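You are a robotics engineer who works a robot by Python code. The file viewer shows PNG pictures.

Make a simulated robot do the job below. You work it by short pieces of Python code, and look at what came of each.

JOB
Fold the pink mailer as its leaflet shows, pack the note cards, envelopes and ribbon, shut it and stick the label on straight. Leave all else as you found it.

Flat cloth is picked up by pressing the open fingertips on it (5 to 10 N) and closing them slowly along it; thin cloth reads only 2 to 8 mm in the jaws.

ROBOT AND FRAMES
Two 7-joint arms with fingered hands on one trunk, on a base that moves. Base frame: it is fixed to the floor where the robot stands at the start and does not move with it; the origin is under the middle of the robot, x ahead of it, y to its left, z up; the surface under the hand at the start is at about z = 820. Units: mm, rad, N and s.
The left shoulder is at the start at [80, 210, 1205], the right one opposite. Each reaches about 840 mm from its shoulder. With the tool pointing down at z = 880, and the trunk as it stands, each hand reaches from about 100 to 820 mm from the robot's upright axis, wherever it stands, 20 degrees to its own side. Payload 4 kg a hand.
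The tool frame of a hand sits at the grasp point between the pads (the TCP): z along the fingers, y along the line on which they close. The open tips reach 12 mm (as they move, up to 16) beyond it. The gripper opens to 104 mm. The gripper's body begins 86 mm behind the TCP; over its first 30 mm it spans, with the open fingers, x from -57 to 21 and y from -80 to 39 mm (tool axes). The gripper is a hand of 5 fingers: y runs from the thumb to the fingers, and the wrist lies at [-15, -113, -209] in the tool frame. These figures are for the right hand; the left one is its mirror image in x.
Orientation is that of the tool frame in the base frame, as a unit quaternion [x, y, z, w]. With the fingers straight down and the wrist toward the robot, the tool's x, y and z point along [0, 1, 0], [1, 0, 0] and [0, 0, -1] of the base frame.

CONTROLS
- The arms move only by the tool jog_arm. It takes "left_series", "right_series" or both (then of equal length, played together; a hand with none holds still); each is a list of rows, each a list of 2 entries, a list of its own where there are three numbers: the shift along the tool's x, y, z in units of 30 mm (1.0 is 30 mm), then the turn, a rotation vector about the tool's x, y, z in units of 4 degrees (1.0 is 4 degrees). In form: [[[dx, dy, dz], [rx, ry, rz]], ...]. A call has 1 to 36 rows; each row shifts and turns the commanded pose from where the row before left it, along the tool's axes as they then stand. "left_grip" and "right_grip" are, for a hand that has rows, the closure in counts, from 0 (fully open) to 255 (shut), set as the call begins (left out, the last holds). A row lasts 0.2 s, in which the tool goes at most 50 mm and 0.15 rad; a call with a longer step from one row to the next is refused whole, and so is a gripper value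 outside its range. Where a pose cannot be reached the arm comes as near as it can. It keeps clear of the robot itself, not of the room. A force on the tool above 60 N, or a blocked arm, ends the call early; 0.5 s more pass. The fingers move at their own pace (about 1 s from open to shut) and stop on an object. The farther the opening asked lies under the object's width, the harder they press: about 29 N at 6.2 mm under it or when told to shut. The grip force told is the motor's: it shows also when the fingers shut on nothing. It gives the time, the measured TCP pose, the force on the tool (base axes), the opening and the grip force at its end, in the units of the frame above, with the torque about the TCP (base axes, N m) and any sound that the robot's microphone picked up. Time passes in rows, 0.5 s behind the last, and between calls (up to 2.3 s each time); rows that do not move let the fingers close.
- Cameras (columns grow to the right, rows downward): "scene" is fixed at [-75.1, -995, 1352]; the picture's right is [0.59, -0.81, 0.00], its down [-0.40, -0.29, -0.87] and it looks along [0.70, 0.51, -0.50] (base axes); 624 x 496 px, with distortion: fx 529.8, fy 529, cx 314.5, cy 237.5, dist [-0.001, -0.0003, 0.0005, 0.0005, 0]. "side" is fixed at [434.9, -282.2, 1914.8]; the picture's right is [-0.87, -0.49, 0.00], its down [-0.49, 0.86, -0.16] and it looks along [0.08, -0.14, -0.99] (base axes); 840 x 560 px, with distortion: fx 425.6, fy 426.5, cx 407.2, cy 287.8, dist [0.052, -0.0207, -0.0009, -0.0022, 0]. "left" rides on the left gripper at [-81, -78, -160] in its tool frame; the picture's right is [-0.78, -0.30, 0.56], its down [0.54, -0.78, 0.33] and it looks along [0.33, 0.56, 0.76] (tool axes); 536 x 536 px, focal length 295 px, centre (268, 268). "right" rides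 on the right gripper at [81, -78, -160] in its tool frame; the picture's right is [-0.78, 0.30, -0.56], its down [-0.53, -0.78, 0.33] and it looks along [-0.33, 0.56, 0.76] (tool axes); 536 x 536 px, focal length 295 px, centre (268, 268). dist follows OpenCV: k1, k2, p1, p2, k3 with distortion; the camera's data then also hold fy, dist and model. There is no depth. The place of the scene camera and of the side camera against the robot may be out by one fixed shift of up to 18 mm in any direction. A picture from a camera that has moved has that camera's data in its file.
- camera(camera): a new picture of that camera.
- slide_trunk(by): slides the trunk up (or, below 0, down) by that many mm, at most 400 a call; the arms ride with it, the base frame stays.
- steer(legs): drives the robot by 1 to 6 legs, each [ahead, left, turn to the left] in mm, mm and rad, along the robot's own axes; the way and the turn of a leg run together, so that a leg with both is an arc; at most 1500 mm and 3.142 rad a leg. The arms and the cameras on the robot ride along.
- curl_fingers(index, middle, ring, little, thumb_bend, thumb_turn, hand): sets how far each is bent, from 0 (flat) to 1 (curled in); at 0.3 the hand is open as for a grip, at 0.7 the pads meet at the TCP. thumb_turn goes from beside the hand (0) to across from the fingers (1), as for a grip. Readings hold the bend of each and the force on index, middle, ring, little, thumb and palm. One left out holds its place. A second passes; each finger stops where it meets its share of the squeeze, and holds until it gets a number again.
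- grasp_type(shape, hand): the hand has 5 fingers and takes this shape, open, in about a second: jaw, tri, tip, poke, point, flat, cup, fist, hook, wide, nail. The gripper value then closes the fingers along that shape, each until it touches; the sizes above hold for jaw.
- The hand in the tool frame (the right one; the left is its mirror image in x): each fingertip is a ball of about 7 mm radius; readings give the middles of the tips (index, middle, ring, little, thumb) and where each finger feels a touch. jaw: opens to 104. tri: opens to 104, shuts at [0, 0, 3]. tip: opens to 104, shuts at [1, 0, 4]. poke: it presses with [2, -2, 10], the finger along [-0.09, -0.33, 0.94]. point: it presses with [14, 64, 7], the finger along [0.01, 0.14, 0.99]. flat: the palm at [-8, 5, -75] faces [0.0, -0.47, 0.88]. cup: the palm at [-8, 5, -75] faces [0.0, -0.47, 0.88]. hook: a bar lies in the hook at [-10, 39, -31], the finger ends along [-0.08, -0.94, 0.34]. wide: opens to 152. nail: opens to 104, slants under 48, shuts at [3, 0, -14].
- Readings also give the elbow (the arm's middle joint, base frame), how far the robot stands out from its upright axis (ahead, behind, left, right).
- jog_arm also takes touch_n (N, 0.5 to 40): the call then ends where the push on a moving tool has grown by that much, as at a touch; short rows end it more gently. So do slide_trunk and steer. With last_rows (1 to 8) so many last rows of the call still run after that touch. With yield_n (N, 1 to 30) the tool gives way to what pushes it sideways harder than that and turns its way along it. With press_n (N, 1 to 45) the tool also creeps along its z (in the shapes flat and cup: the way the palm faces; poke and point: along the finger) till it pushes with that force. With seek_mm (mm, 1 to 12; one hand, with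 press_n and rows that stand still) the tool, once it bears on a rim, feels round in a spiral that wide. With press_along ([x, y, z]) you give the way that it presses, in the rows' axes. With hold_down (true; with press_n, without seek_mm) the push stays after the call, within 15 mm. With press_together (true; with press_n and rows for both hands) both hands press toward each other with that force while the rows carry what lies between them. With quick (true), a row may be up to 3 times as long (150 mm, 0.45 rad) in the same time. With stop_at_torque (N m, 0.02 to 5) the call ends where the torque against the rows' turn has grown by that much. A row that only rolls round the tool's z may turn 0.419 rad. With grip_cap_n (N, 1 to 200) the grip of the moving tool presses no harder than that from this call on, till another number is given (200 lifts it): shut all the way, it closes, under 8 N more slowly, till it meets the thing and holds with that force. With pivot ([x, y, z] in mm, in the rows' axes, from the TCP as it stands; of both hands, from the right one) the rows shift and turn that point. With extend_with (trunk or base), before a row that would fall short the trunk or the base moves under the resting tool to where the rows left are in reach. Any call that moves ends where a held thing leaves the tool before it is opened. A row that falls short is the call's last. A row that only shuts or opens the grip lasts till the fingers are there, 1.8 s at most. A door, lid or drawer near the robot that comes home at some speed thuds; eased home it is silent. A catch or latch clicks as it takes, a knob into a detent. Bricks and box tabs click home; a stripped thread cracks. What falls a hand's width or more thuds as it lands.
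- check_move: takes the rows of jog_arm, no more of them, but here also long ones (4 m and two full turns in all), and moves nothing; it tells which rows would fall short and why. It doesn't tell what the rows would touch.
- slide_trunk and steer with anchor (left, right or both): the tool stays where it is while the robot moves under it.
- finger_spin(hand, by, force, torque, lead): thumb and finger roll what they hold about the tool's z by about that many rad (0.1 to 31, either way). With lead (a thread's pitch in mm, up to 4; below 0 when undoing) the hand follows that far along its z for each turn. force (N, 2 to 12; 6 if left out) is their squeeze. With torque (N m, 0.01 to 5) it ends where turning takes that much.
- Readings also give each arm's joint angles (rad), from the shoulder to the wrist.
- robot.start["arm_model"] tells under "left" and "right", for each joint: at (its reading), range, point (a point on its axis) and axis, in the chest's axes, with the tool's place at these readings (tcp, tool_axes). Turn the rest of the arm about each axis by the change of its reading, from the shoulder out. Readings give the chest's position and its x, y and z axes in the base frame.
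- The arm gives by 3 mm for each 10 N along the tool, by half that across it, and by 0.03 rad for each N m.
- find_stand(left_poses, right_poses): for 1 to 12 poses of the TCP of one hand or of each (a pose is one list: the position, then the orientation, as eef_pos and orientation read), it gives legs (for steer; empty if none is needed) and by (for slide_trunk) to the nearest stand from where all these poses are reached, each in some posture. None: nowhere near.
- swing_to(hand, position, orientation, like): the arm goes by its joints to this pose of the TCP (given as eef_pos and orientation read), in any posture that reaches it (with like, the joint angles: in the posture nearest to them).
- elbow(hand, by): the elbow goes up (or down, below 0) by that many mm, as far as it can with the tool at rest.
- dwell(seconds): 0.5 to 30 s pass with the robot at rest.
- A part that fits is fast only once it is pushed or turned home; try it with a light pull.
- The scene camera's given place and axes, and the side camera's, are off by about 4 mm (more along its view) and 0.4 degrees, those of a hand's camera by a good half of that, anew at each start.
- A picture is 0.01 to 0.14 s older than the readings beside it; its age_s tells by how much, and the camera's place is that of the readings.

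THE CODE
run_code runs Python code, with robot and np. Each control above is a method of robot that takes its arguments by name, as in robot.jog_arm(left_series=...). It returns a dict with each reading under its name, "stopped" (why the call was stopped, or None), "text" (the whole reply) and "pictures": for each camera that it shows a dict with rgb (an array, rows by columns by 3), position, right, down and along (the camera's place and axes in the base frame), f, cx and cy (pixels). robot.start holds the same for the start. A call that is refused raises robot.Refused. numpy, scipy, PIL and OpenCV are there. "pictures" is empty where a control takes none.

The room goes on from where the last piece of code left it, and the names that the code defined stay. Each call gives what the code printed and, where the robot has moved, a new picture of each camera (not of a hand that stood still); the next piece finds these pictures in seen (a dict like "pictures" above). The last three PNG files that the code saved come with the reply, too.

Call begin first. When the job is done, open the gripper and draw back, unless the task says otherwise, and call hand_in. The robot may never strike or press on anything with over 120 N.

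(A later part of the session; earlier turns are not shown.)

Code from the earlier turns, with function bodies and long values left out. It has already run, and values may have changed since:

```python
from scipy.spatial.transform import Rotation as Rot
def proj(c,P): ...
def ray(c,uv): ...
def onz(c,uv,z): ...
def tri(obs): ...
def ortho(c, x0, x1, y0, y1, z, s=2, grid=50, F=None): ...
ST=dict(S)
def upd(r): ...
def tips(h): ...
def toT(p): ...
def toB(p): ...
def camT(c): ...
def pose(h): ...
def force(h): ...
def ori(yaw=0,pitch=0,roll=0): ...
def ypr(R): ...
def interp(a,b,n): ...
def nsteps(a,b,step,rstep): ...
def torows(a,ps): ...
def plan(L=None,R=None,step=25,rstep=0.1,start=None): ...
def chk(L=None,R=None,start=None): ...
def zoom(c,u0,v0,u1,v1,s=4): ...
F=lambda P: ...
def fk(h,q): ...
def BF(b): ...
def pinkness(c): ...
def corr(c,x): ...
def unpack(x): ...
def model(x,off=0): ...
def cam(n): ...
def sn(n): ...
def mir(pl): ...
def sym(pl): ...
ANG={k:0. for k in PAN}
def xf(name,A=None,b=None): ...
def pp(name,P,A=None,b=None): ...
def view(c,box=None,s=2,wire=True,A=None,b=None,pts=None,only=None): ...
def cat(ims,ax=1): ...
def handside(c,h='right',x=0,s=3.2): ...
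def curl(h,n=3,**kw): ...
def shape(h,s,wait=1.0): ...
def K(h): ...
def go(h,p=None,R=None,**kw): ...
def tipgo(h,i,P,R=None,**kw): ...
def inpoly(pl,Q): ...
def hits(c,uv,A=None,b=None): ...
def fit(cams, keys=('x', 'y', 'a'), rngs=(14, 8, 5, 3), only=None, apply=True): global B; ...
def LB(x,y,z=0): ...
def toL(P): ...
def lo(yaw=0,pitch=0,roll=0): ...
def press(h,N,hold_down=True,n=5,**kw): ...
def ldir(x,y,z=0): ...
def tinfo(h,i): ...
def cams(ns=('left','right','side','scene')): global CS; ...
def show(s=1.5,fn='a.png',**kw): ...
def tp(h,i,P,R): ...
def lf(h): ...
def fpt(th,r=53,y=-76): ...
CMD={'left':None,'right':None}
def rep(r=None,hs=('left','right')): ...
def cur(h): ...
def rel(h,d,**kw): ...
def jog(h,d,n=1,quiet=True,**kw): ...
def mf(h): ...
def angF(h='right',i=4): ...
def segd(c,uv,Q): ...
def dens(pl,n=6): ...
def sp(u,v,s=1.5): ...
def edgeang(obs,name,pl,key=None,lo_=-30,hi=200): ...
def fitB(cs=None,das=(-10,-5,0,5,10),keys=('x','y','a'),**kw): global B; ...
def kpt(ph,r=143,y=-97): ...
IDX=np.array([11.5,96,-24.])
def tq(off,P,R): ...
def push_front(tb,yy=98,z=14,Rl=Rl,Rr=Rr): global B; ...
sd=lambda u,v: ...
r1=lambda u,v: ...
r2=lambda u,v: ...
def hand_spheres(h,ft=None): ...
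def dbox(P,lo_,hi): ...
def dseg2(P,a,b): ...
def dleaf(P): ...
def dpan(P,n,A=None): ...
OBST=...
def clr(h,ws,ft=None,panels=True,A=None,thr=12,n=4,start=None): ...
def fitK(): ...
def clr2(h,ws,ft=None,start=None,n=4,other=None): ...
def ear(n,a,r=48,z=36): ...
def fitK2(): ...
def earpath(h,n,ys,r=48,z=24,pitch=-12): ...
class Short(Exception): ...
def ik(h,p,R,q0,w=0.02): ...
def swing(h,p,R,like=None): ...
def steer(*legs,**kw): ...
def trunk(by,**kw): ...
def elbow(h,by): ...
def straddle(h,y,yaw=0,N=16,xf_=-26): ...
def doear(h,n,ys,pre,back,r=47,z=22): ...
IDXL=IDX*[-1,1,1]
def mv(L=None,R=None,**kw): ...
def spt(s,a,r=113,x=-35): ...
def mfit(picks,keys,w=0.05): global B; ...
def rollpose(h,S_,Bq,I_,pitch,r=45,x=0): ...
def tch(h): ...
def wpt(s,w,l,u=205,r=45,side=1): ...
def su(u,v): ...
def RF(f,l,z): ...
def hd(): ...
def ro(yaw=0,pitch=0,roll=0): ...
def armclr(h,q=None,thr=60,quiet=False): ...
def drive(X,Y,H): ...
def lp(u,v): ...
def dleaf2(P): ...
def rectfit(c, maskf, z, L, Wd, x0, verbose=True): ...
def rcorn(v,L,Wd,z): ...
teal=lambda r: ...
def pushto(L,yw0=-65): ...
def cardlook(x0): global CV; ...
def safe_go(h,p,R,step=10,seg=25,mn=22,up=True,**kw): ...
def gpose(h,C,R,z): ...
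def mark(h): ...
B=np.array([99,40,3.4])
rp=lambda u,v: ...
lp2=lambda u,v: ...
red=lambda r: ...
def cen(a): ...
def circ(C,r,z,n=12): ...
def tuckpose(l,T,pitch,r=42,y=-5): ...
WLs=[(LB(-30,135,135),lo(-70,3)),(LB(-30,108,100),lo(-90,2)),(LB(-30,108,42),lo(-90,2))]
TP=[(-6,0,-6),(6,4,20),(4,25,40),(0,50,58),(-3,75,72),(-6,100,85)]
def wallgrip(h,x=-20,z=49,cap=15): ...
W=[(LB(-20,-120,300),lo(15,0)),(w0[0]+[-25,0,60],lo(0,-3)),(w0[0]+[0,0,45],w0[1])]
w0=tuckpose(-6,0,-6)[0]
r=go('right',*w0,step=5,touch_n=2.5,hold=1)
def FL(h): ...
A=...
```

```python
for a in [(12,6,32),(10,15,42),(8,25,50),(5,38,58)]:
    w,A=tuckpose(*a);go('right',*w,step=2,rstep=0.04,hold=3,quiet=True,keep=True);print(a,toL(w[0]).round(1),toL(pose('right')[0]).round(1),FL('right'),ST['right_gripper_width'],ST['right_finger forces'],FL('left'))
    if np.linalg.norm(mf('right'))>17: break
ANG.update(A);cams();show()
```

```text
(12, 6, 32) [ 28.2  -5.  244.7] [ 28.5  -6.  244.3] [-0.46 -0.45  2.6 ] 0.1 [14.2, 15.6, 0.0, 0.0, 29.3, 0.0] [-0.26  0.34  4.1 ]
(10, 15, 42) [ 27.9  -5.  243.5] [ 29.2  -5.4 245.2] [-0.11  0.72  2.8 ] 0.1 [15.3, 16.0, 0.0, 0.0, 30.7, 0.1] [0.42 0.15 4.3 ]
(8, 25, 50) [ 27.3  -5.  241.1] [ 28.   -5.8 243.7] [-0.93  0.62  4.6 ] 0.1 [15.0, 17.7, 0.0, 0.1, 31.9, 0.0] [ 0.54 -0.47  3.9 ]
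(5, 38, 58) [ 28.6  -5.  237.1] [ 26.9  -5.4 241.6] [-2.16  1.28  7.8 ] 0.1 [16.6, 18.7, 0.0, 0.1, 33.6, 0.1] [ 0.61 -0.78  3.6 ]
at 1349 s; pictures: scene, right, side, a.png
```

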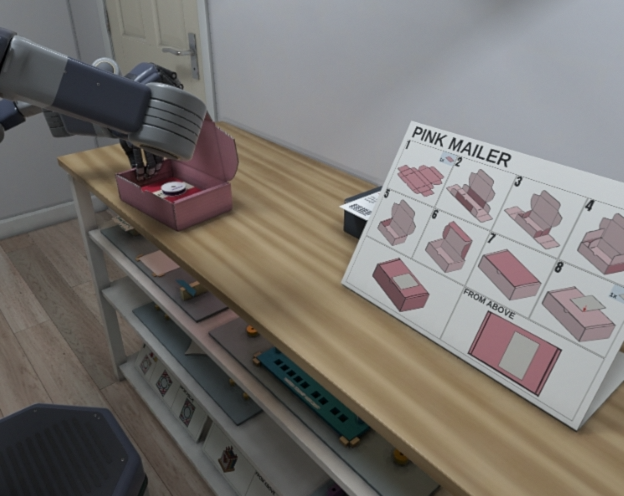

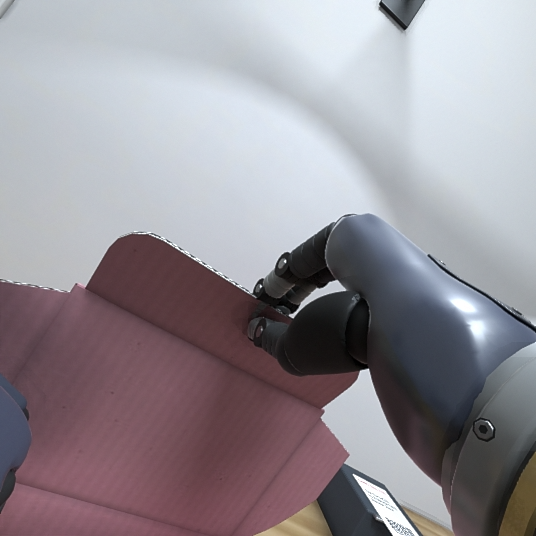

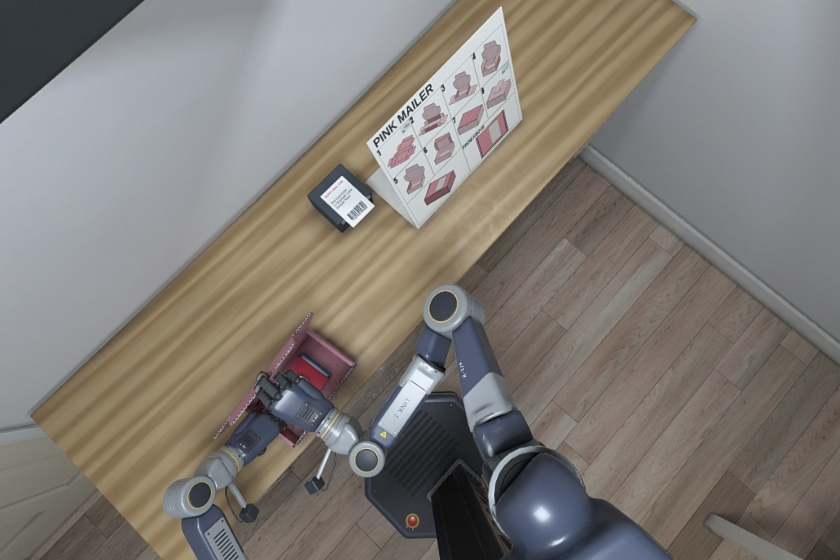

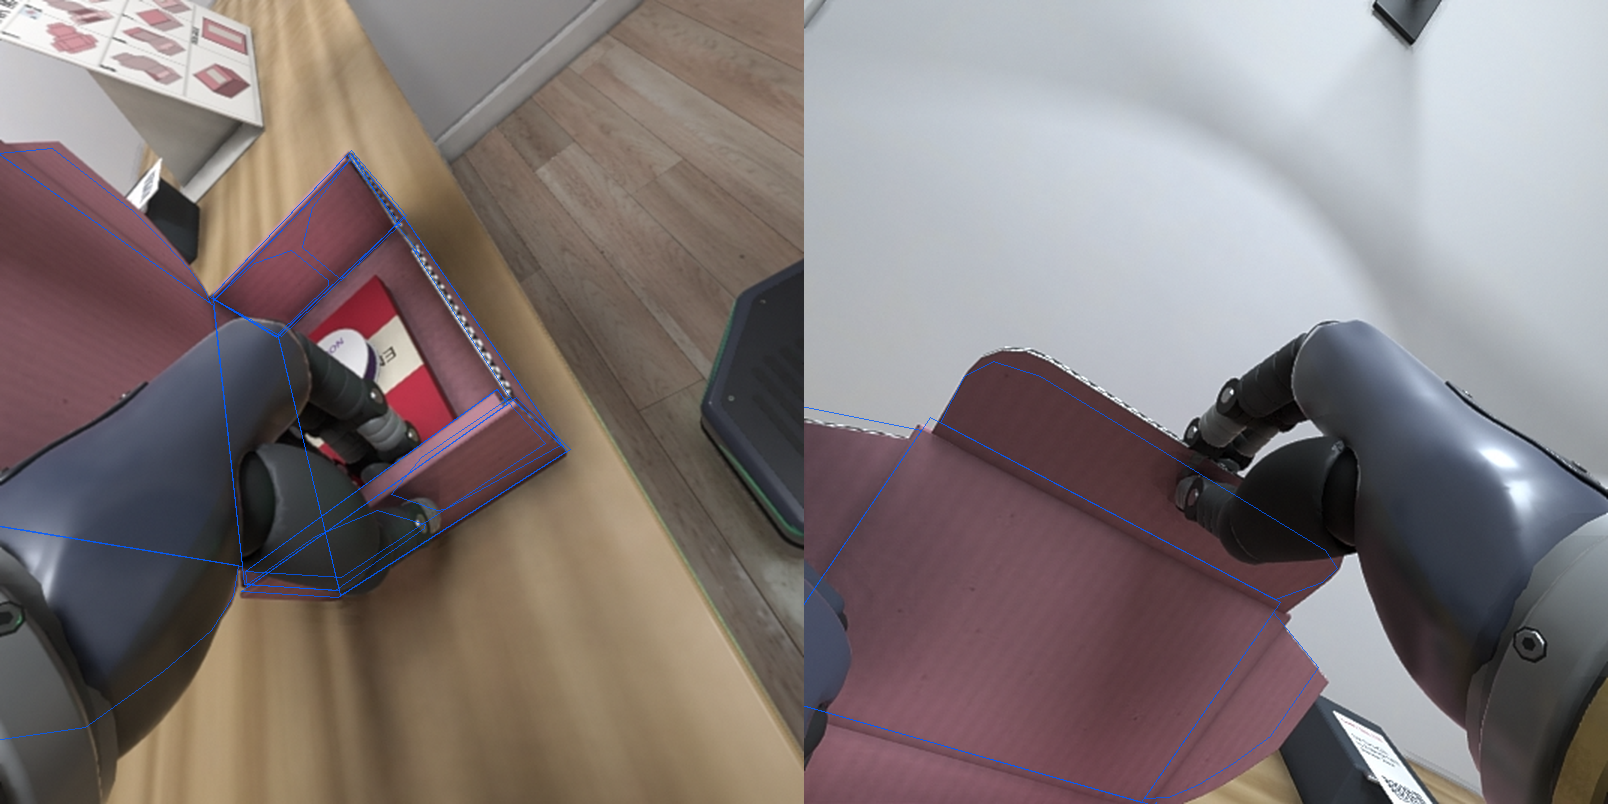

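```python
fit([CS['right'],CS['left']],keys=('lid','T'),only=['lid','T','WR','WL'],rngs=(10,6,4,3))
for a in [(3,50,66),(2,62,74),(0,75,82)]:
    w,A=tuckpose(*a);go('right',*w,step=2,rstep=0.04,hold=3,quiet=True,keep=True);print(a,toL(w[0]).round(1),toL(pose('right')[0]).round(1),FL('right'),ST['right_gripper_width'],ST['right_finger forces'],FL('left'))
    if np.linalg.norm(mf('right'))>17: break
ANG.update(A);cams();fit([CS['right'],CS['left']],keys=('lid','T'),only=['lid','T','WR','WL'],rngs=(10,6,4,3));show();print(ST['right_joint angles']);armclr('right')
```

```text
fit {'lid': 7.8, 'T': 22.9} med 0.38 {'lid': 2, 'T': 30, 'WR': 35, 'WL': 2}
(3, 50, 66) [ 28.4  -5.  231.6] [ 27.7  -4.8 236.4] [-2.16  1.28  9.9 ] 0.1 [15.7, 18.9, 0.1, 0.0, 30.6, 0.0] [ 0.73 -0.6   3.6 ]
(2, 62, 74) [ 26.5  -5.  224.5] [ 24.5  -5.5 228.5] [-1.61  1.62  7.6 ] 0.1 [13.4, 17.9, 0.0, 0.0, 26.6, 0.1] [ 0.41 -0.76  3.8 ]
(0, 75, 82) [ 28.5  -5.  216.6] [ 28.3  -5.5 219.6] [-1.37  1.08  5.6 ] 0.1 [13.1, 19.2, 0.1, 0.0, 27.6, 0.1] [ 0.83 -0.61  3.6 ]
fit {'lid': -0.6, 'T': 69.3} med 0.73 {'lid': 3, 'T': 27, 'WR': 30, 'WL': 7}
[0.442, 0.897, -2.166, 1.628, -1.302, -1.662, 1.998]
  arm right {} elbow [ -75. -281.  245.] wrist [-89.  -1. 137.]
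at 1353 s; pictures: scene, right, side, a.png
```

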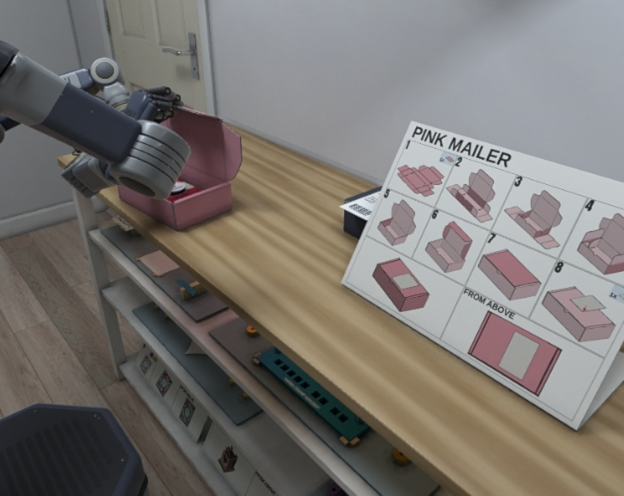

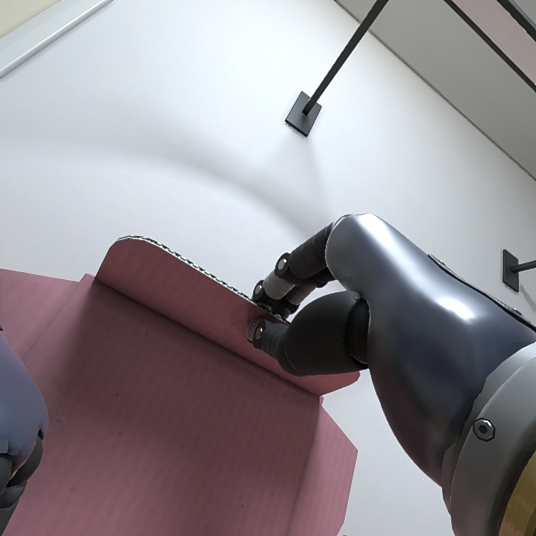

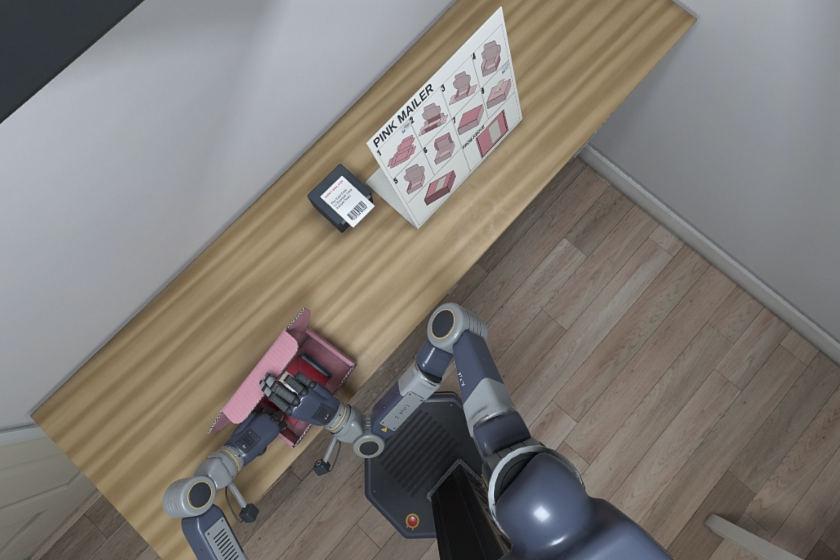

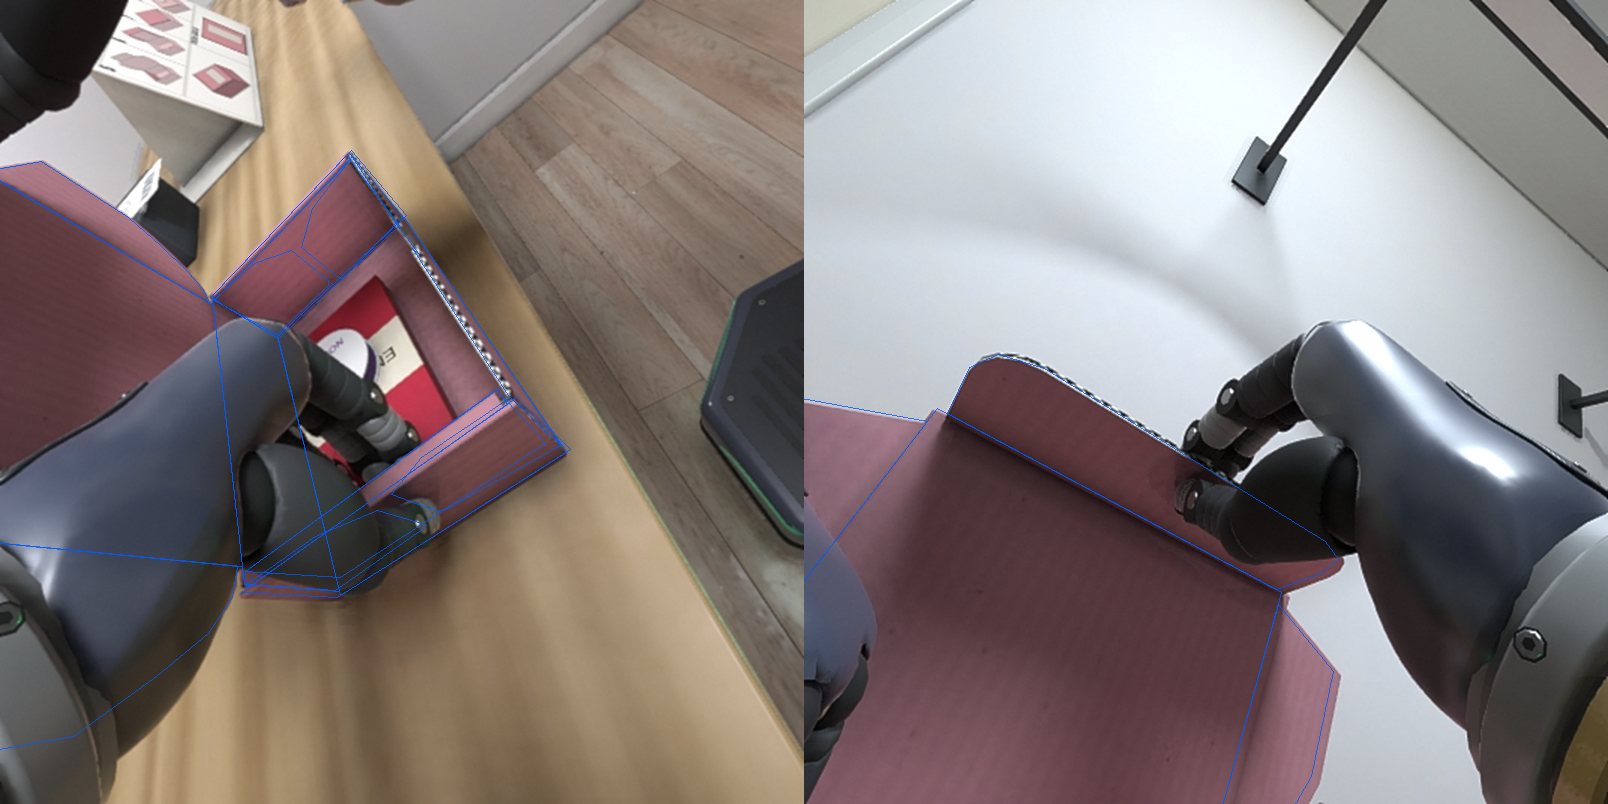

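```python
for a in [(-1,88,86),(-2,102,90)]:
    w,A=tuckpose(*a);clr2('right',w);go('right',*w,step=2,rstep=0.04,hold=4,quiet=True,keep=True);print(a,toL(w[0]).round(1),toL(pose('right')[0]).round(1),FL('right'),ST['right_finger forces'])
ANG.update(A);cams();fit([CS['right'],CS['left']],keys=('lid','T'),only=['lid','T','WR','WL'],rngs=(10,6,4,3));show(fn='b.png')
for a in [(-2,94,87),(-2,86,82),(-2,78,76),(-2,72,70)]:
    w,A=tuckpose(*a);go('right',*w,step=2,rstep=0.04,hold=5,quiet=True,keep=True);print(a,toL(w[0]).round(1),toL(pose('right')[0]).round(1),FL('right'))
go('right',hold=5,right_grip=160,quiet=True)
rel('right',-pose('right')[1][:,2]*45,step=8,quiet=True)
ANG.update(A);cams();fit([CS['right'],CS['left']],keys=('lid','T'),only=['lid','T','WR','WL'],rngs=(10,6,4,3));show()
```

```text
hands (71.6, 'th', 'palm', 0)
(-1, 88, 86) [ 29.5  -5.  207.7] [ 27.6  -5.1 210.6] [-1.26  1.98  5.2 ] [13.8, 17.5, 0.0, 0.0, 26.8, 0.1]
  hands (64.8, 'th', 'palm', 0)
(-2, 102, 90) [ 32.5  -5.  197.9] [ 33.9  -5.5 200.9] [-0.94  1.33  4.5 ] [11.7, 17.3, 0.0, 0.0, 25.2, 0.1]
fit {'lid': -2.0, 'T': 101.0} med 0.35 {'lid': 1, 'T': 23, 'WR': 14, 'WL': 6}
(-2, 94, 87) [ 31.9  -5.  203.9] [ 32.9  -6.2 204.1] [-0.98  0.23  2.7 ]
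(-2, 86, 82) [ 32.2  -5.  210. ] [ 32.9  -5.2 210.4] [-0.58  1.79  1.2 ]
(-2, 78, 76) [ 33.2  -5.  216.1] [ 34.   -4.7 215.7] [-0.61  0.78  0.5 ]
(-2, 72, 70) [ 34.6  -5.  220.6] [ 35.7  -6.4 220.4] [0.03 1.81 0.7 ]
fit {'lid': -2.9, 'T': 71.5} med 0.37 {'T': 16, 'WR': 33, 'WL': 9}
at 1371 s; pictures: scene, right, side, b.png, a.png
```

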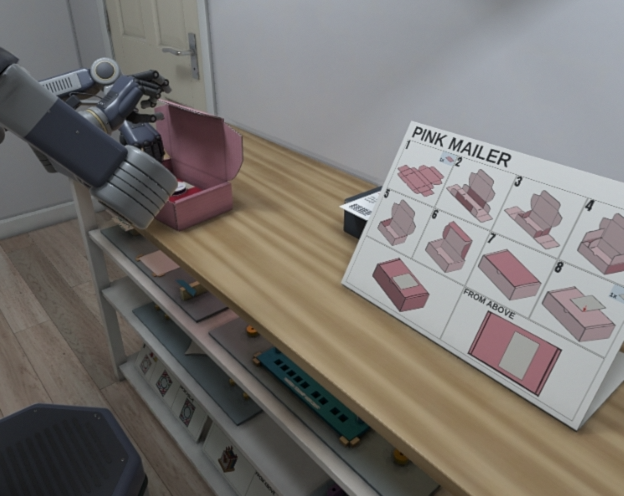

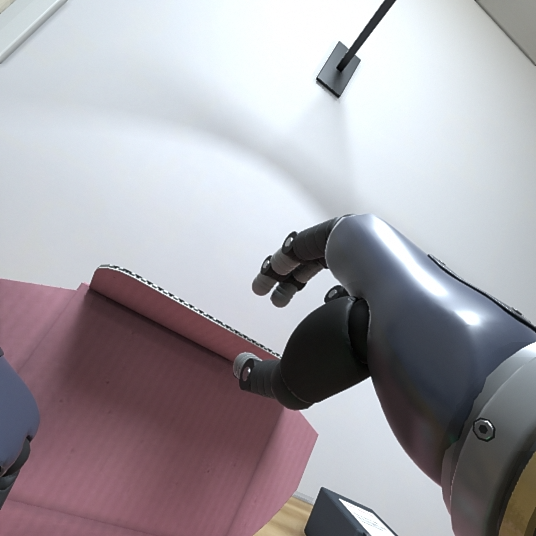

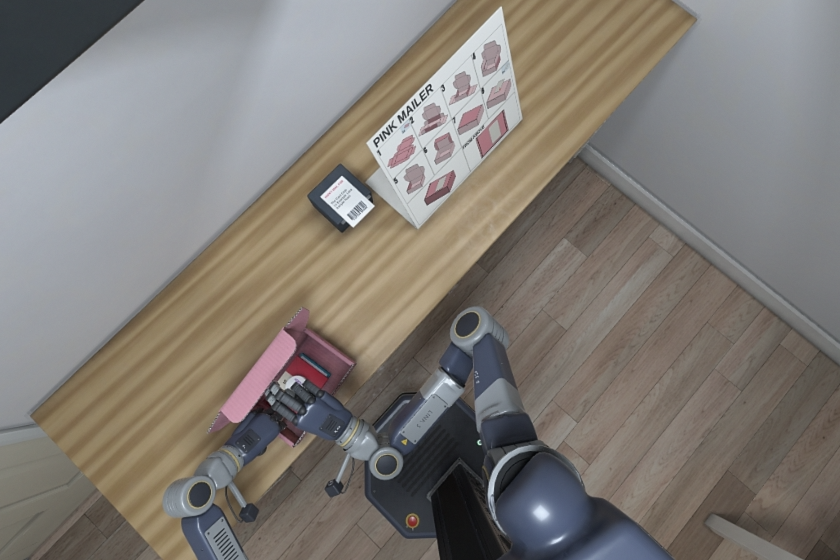

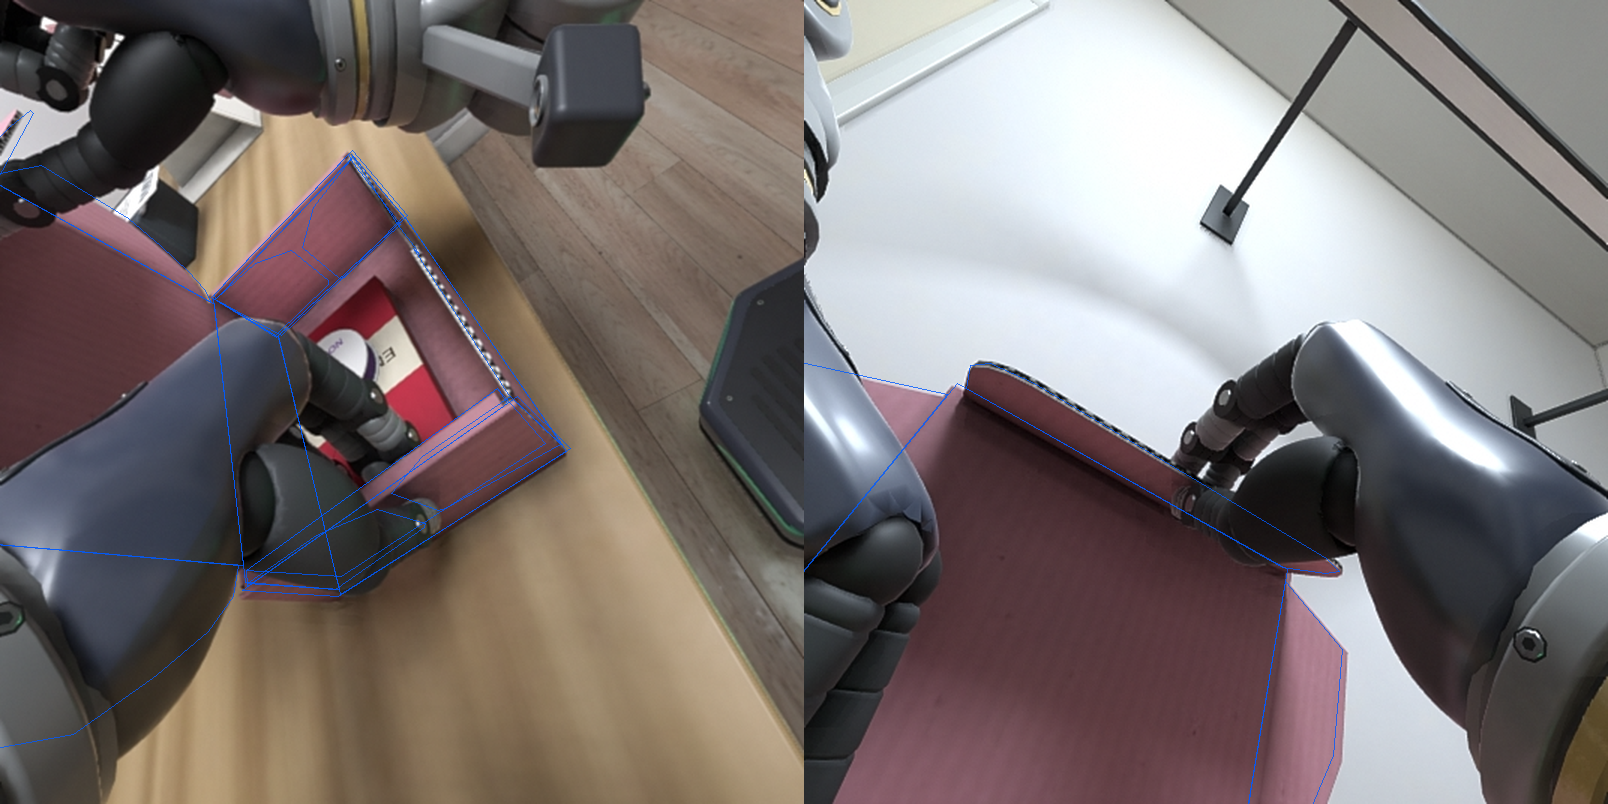

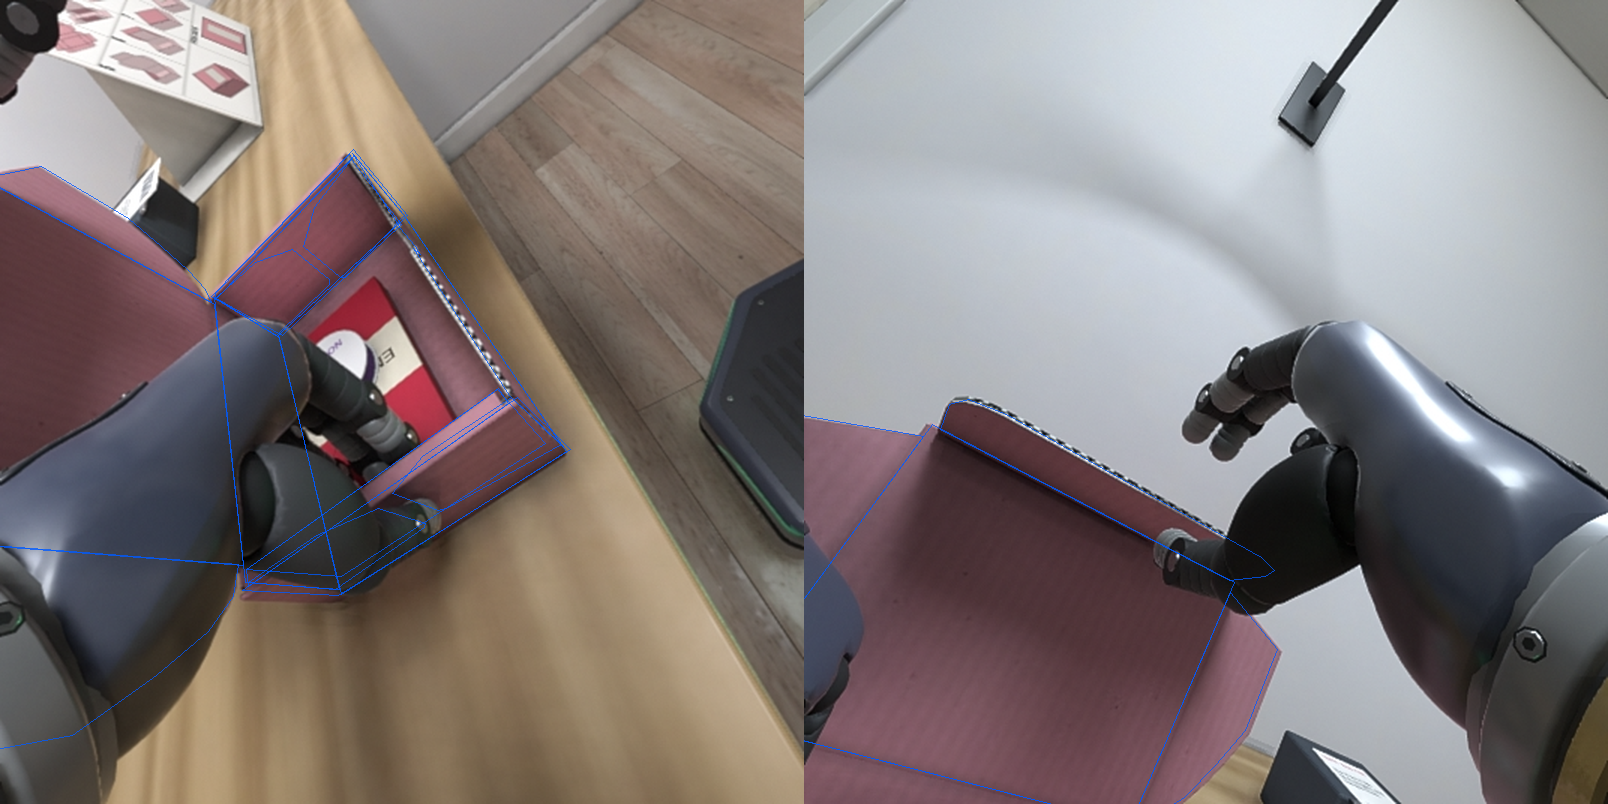

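```python
W=[(LB(-50,-90,235),lo(15,45)),(LB(-40,-260,190),lo(60,15))]
clr('right',W,start=pose('right'),thr=30);r=chk(R=W);assert 'every row' in r['text']
mv(R=W,step=20,rstep=0.09);print(ST['right_joint angles'])
shape('right','flat',1.5)
curl('right',3,index=0,middle=1,ring=1,little=1,thumb_bend=0,thumb_turn=0);upd(robot.dwell(seconds=1.5));print(ST['right_fingertips'])
def wingpath(h,ws,l=0,r=42,u=205,pitch=15):
    s='L' if h=='left' else 'R';sg=1 if h=='left' else -1
    return [tq(IDXL if h=='left' else IDX,wpt(s,w,l if np.isscalar(l) else l[i],u,r,-1),lo(-90*sg,pitch)) for i,w in enumerate(ws)]
WS=[-25,-3,25,50,70,90,108];LS=[-3,-3,6,6,3,0,-2]
WP=wingpath('right',WS,LS)
pre=[(WP[0][0]+ldir(-50,-50,10),WP[0][1]),(WP[0][0]+ldir(0,-45,0),WP[0][1])]
clr('right',pre+WP[:1],start=pose('right'),thr=30)
for w,l,p in zip(WS,LS,WP): clr('right',p,A={'WR':w,'lid':l},thr=15)
r=chk(R=pre+WP)
q=ST['right_joint angles']
for w in pre+WP[:1]: q,e=ik('right',*w,q);armclr('right',q)
```

```text
clr right {}
every row is in reach
right fingertips at the last pose, as now bent (base frame): [[556.0, -332.0, 1011.0], [570.0, -341.0, 1011.0], [556.0, -390.0, 1060.0], [563.0, -400.0, 1066.0], [532.0, -379.0, 998.0]]
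  right p [  97.5 -220.5  190.3] ypr [67.  15.3 -0.1] F [-0.6 -0.9 -0.9] w 39.8 ff [0.0, 0.0, 0.0, 0.1, 0.1, 0.1]
[1.354, 1.504, -1.71, 1.567, -0.766, 0.998, 1.859]
[[11.6, 95.6, -24.7], [-9.8, -15.1, -48.8], [-25.3, -9.6, -61.8], [-40.1, -15.1, -63.4], [107.6, -45.2, -88.9]]
  clr right {'WR': (12.4, 'f0', 2), 'leaf': (20.3, 'wrist', 1)}
  clr right {'WR': (-5.9, 'f0', 0)}
  clr right {'WR': (-2.3, 'f0', 0)}
  clr right {'WR': (0.2, 'f0', 0)}
  clr right {'WR': (0.4, 'f0', 0)}
  clr right {'WR': (0.5, 'f0', 0)}
  clr right {'WR': (0.6, 'f0', 0)}
  clr right {'WR': (0.6, 'f0', 0)}
right hand would fall short: row 2, 3 (row 2: joint 4 at its end (1 is at the shoulder); short by 33.0 mm and 0.0 rad; another posture of the arm reaches the last pose; with extend_with the robot looks for a place from which the rows are in reach)
right fingertips at the last pose, as now bent (base frame): [[637.0, -205.0, 956.0], [646.0, -320.0, 951.0], [662.0, -320.0, 965.0], [676.0, -327.0, 964.0], [526.0, -347.0, 982.0]]
  arm right {'leaf': (33, 'wrist')} elbow [ -52. -339.  348.] wrist [ 236. -379.  268.]
  arm right {'leaf': (30, 'wrist')} elbow [ -22. -285.  338.] wrist [ 260. -360.  266.]
  arm right {'leaf': (58, 'wrist')} elbow [ -16. -265.  332.] wrist [ 271. -321.  260.]
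at 1383 s; pictures: scene, right, side
```

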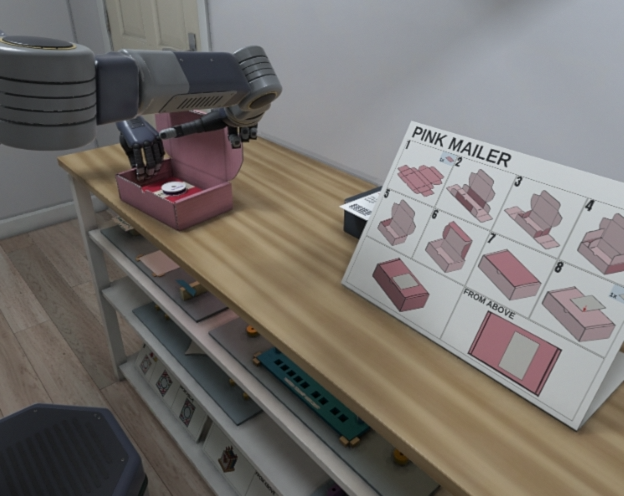

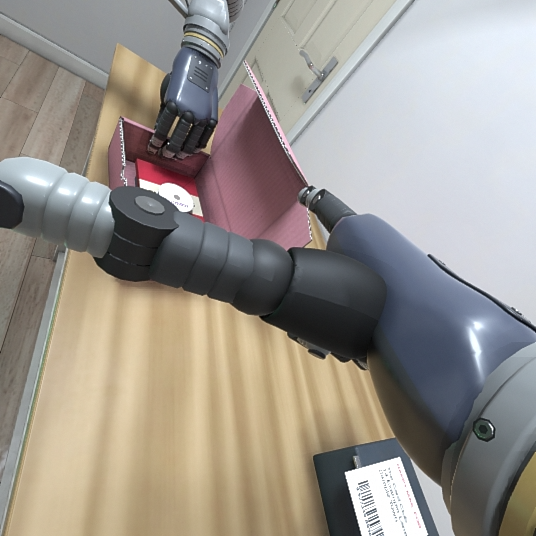

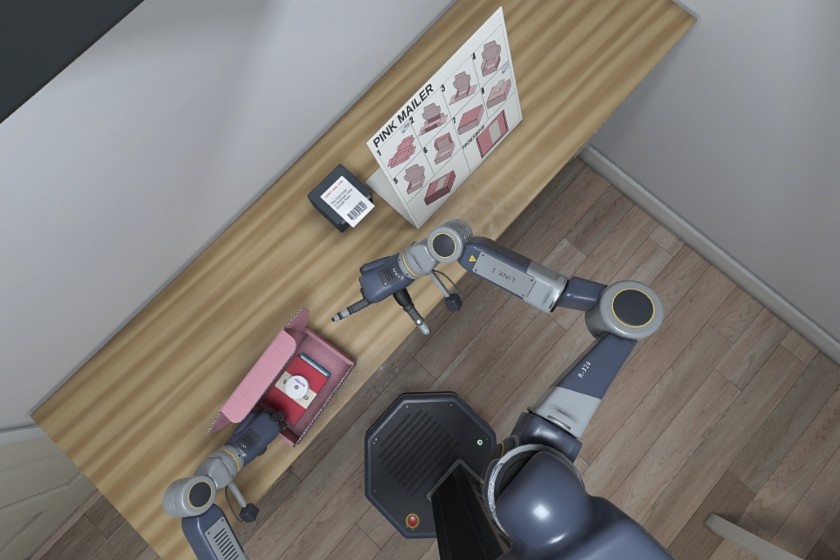

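```python
def wingpath(h,ws,l=0,r=42,u=205,pitch=12,yaw=70):
    s='L' if h=='left' else 'R';sg=1 if h=='left' else -1
    return [tq(IDXL if h=='left' else IDX,wpt(s,w,l if np.isscalar(l) else l[i],u,r,-1),lo(-yaw*sg,pitch)) for i,w in enumerate(ws)]
WS=[-3,25,50,70,90,108];LS=[-3,6,6,3,0,-2]
WP=wingpath('right',WS,LS)
pre=[(WP[0][0]+ldir(-40,-55,10),WP[0][1]),(WP[0][0]+ldir(10,-45,0),WP[0][1]),(WP[0][0]+ldir(18,-3,0),WP[0][1])]
clr('right',pre,start=pose('right'),thr=30)
r=chk(R=pre+WP);assert 'every row' in r['text']
mv(R=pre,step=12,quiet=True);armclr('right')
for w,p in zip(WS,WP):
    go('right',*p,step=4,hold=2,quiet=True);print(w,FL('right'),toL(tips('right')[0]).round(0),ST['right_finger forces'][0])
    if np.linalg.norm(mf('right'))>5: break
ANG.update(WR=w,lid=-2);cams();show(fn='b.png');V6=dict(CS)
mv(R=wingpath('right',[85,60],-2),step=5,quiet=True);rel('right',ldir(-25,-25,0),quiet=True,hold=2)
ANG['WR']=87;cams();show()
```

```text
clr right {'WR': (10.5, 'f0', 2)}
every row is in reach
right fingertips at the last pose, as now bent (base frame): [[637.0, -205.0, 956.0], [606.0, -317.0, 957.0], [621.0, -321.0, 971.0], [632.0, -333.0, 971.0], [485.0, -299.0, 990.0]]
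  arm right {} elbow [ -90. -380.  350.] wrist [ 197. -330.  273.]
-3 [ 0.12  0.19 -0.2 ] [  87. -144.  134.] 0.2
25 [ 0.98 -0.23 -0.1 ] [  56. -146.  129.] 1.4
50 [ 1.05 -1.24  0.3 ] [  43. -134.  140.] 1.5
70 [ 2.66 -1.25  1.6 ] [  35. -126.  133.] 2.1
90 [ 1.51 -0.8   0.6 ] [  28. -110.  137.] 3.5
108 [ 2.19 -0.99  1.9 ] [  38. -102.  138.] 1.1
at 1403 s; pictures: scene, right, side, b.png, a.png
```

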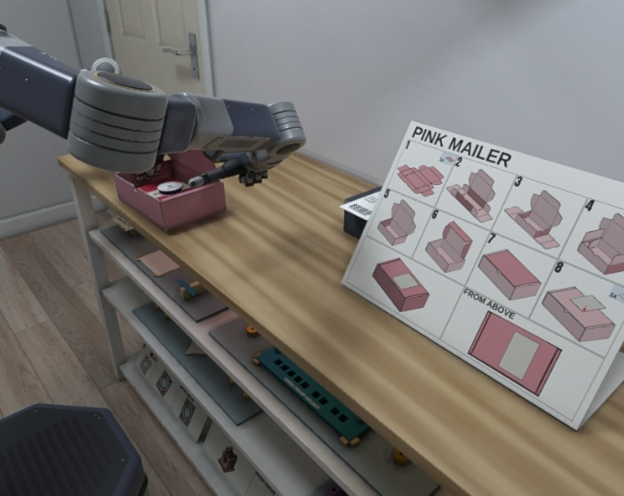

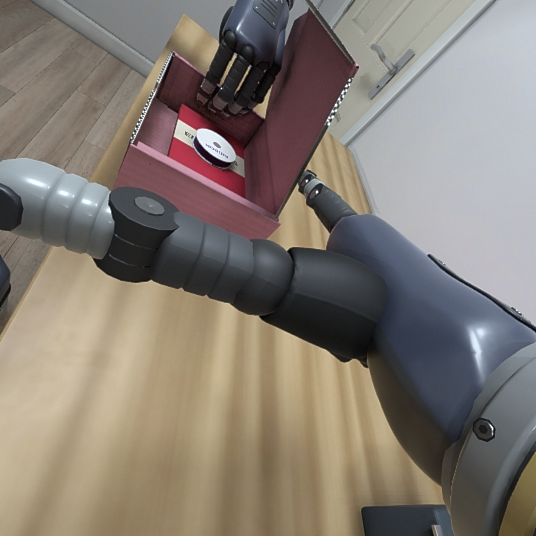

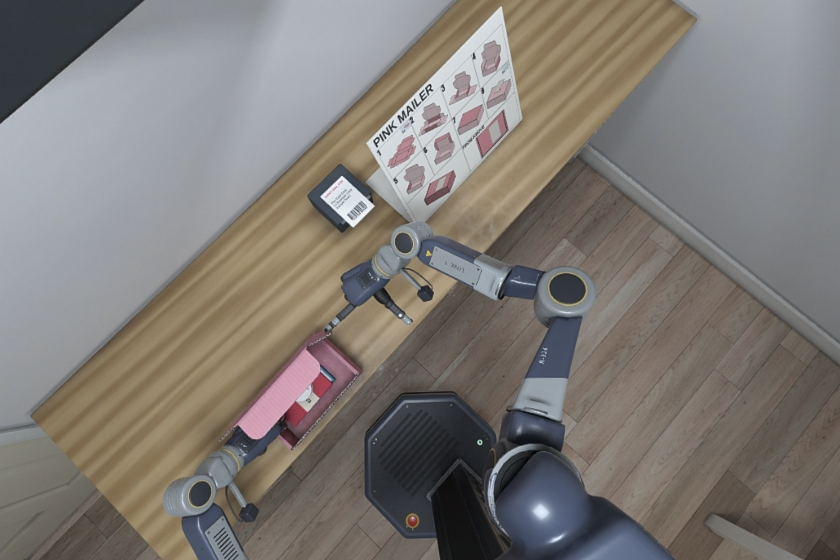

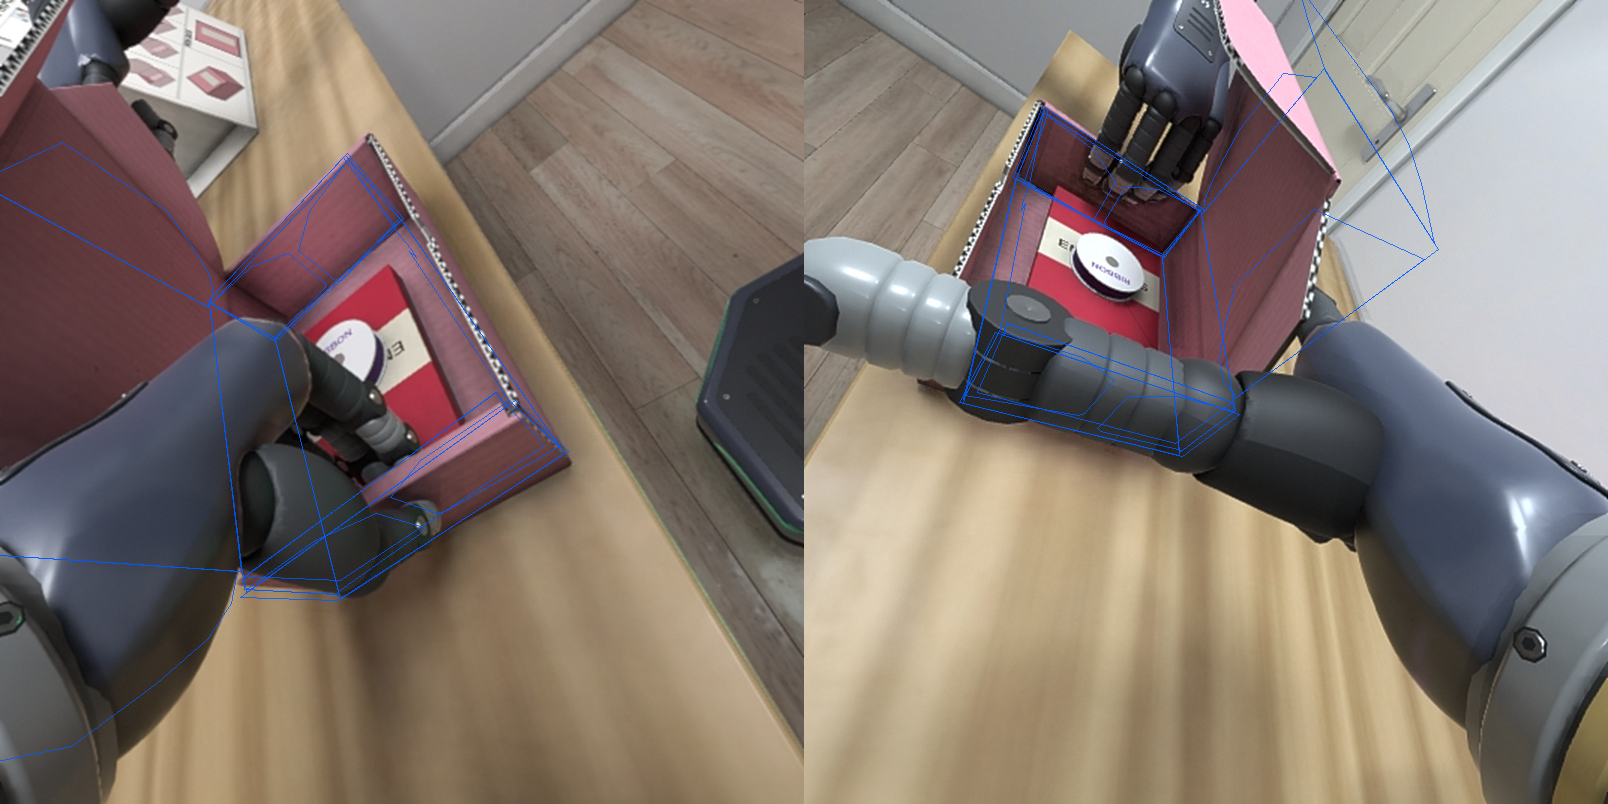

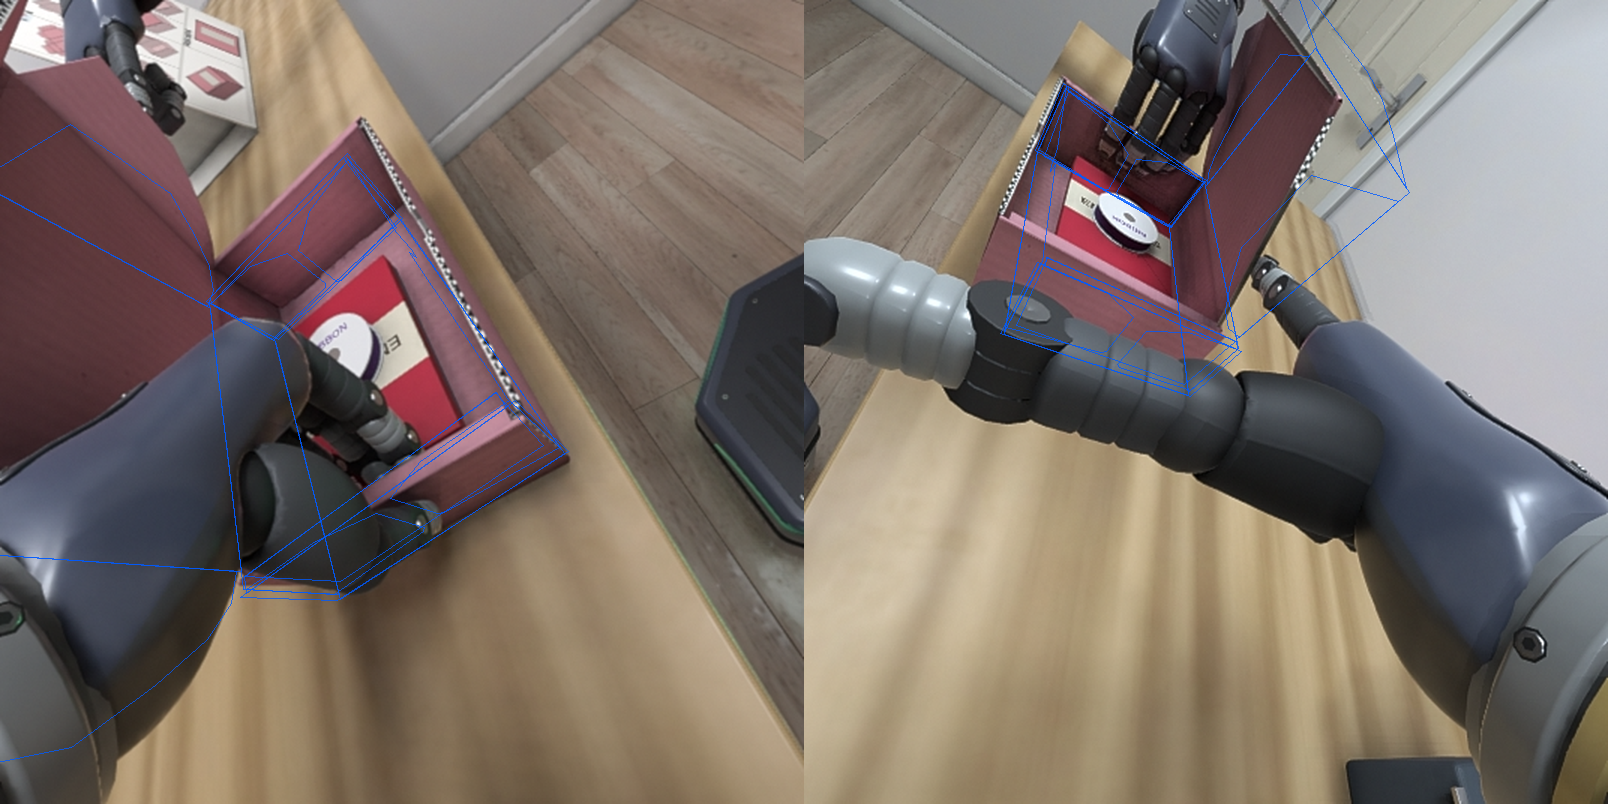

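```python
CMD['right']=None
rel('right',ldir(15,-15,0),step=4,quiet=True);rel('right',ldir(0,-45,0),step=6,quiet=True,hold=3);rep()
B=np.array([98,44,2.5]);ANG.update(lid=8,WR=15,T=72)
cams();fit(list(CS.values()),keys=('x','y','a','lid','T','WR'),only=['base','SR','K','lid','T','WR','SL','F'],rngs=(16,12,8,6,4,3));show()
```

```text
left p [ 74.  146.   46.3] ypr [-87.    2.1  -0. ] F [-1.3  0.1  4.2] w 3.5 ff [7.7, 2.0, 1.3, 2.1, 13.5, 0.0]
  right p [ 156.2 -254.1   94.6] ypr [77.3 12.3 -0.1] F [-0.1  0.5 -0.6] w 167.8 ff [0.0, 0.0, 0.1, 0.0, 0.0, 0.0]
fit {'x': 102.7, 'y': 44.5, 'a': 9.5, 'lid': 5.4, 'T': 146.9, 'WR': 4.7} med 0.6 {'T': 57, 'WR': 77, 'SL': 48, 'base': 48, 'SR': 18, 'lid': 55, 'F': 67}
at 1408 s; pictures: scene, right, side, a.png
```

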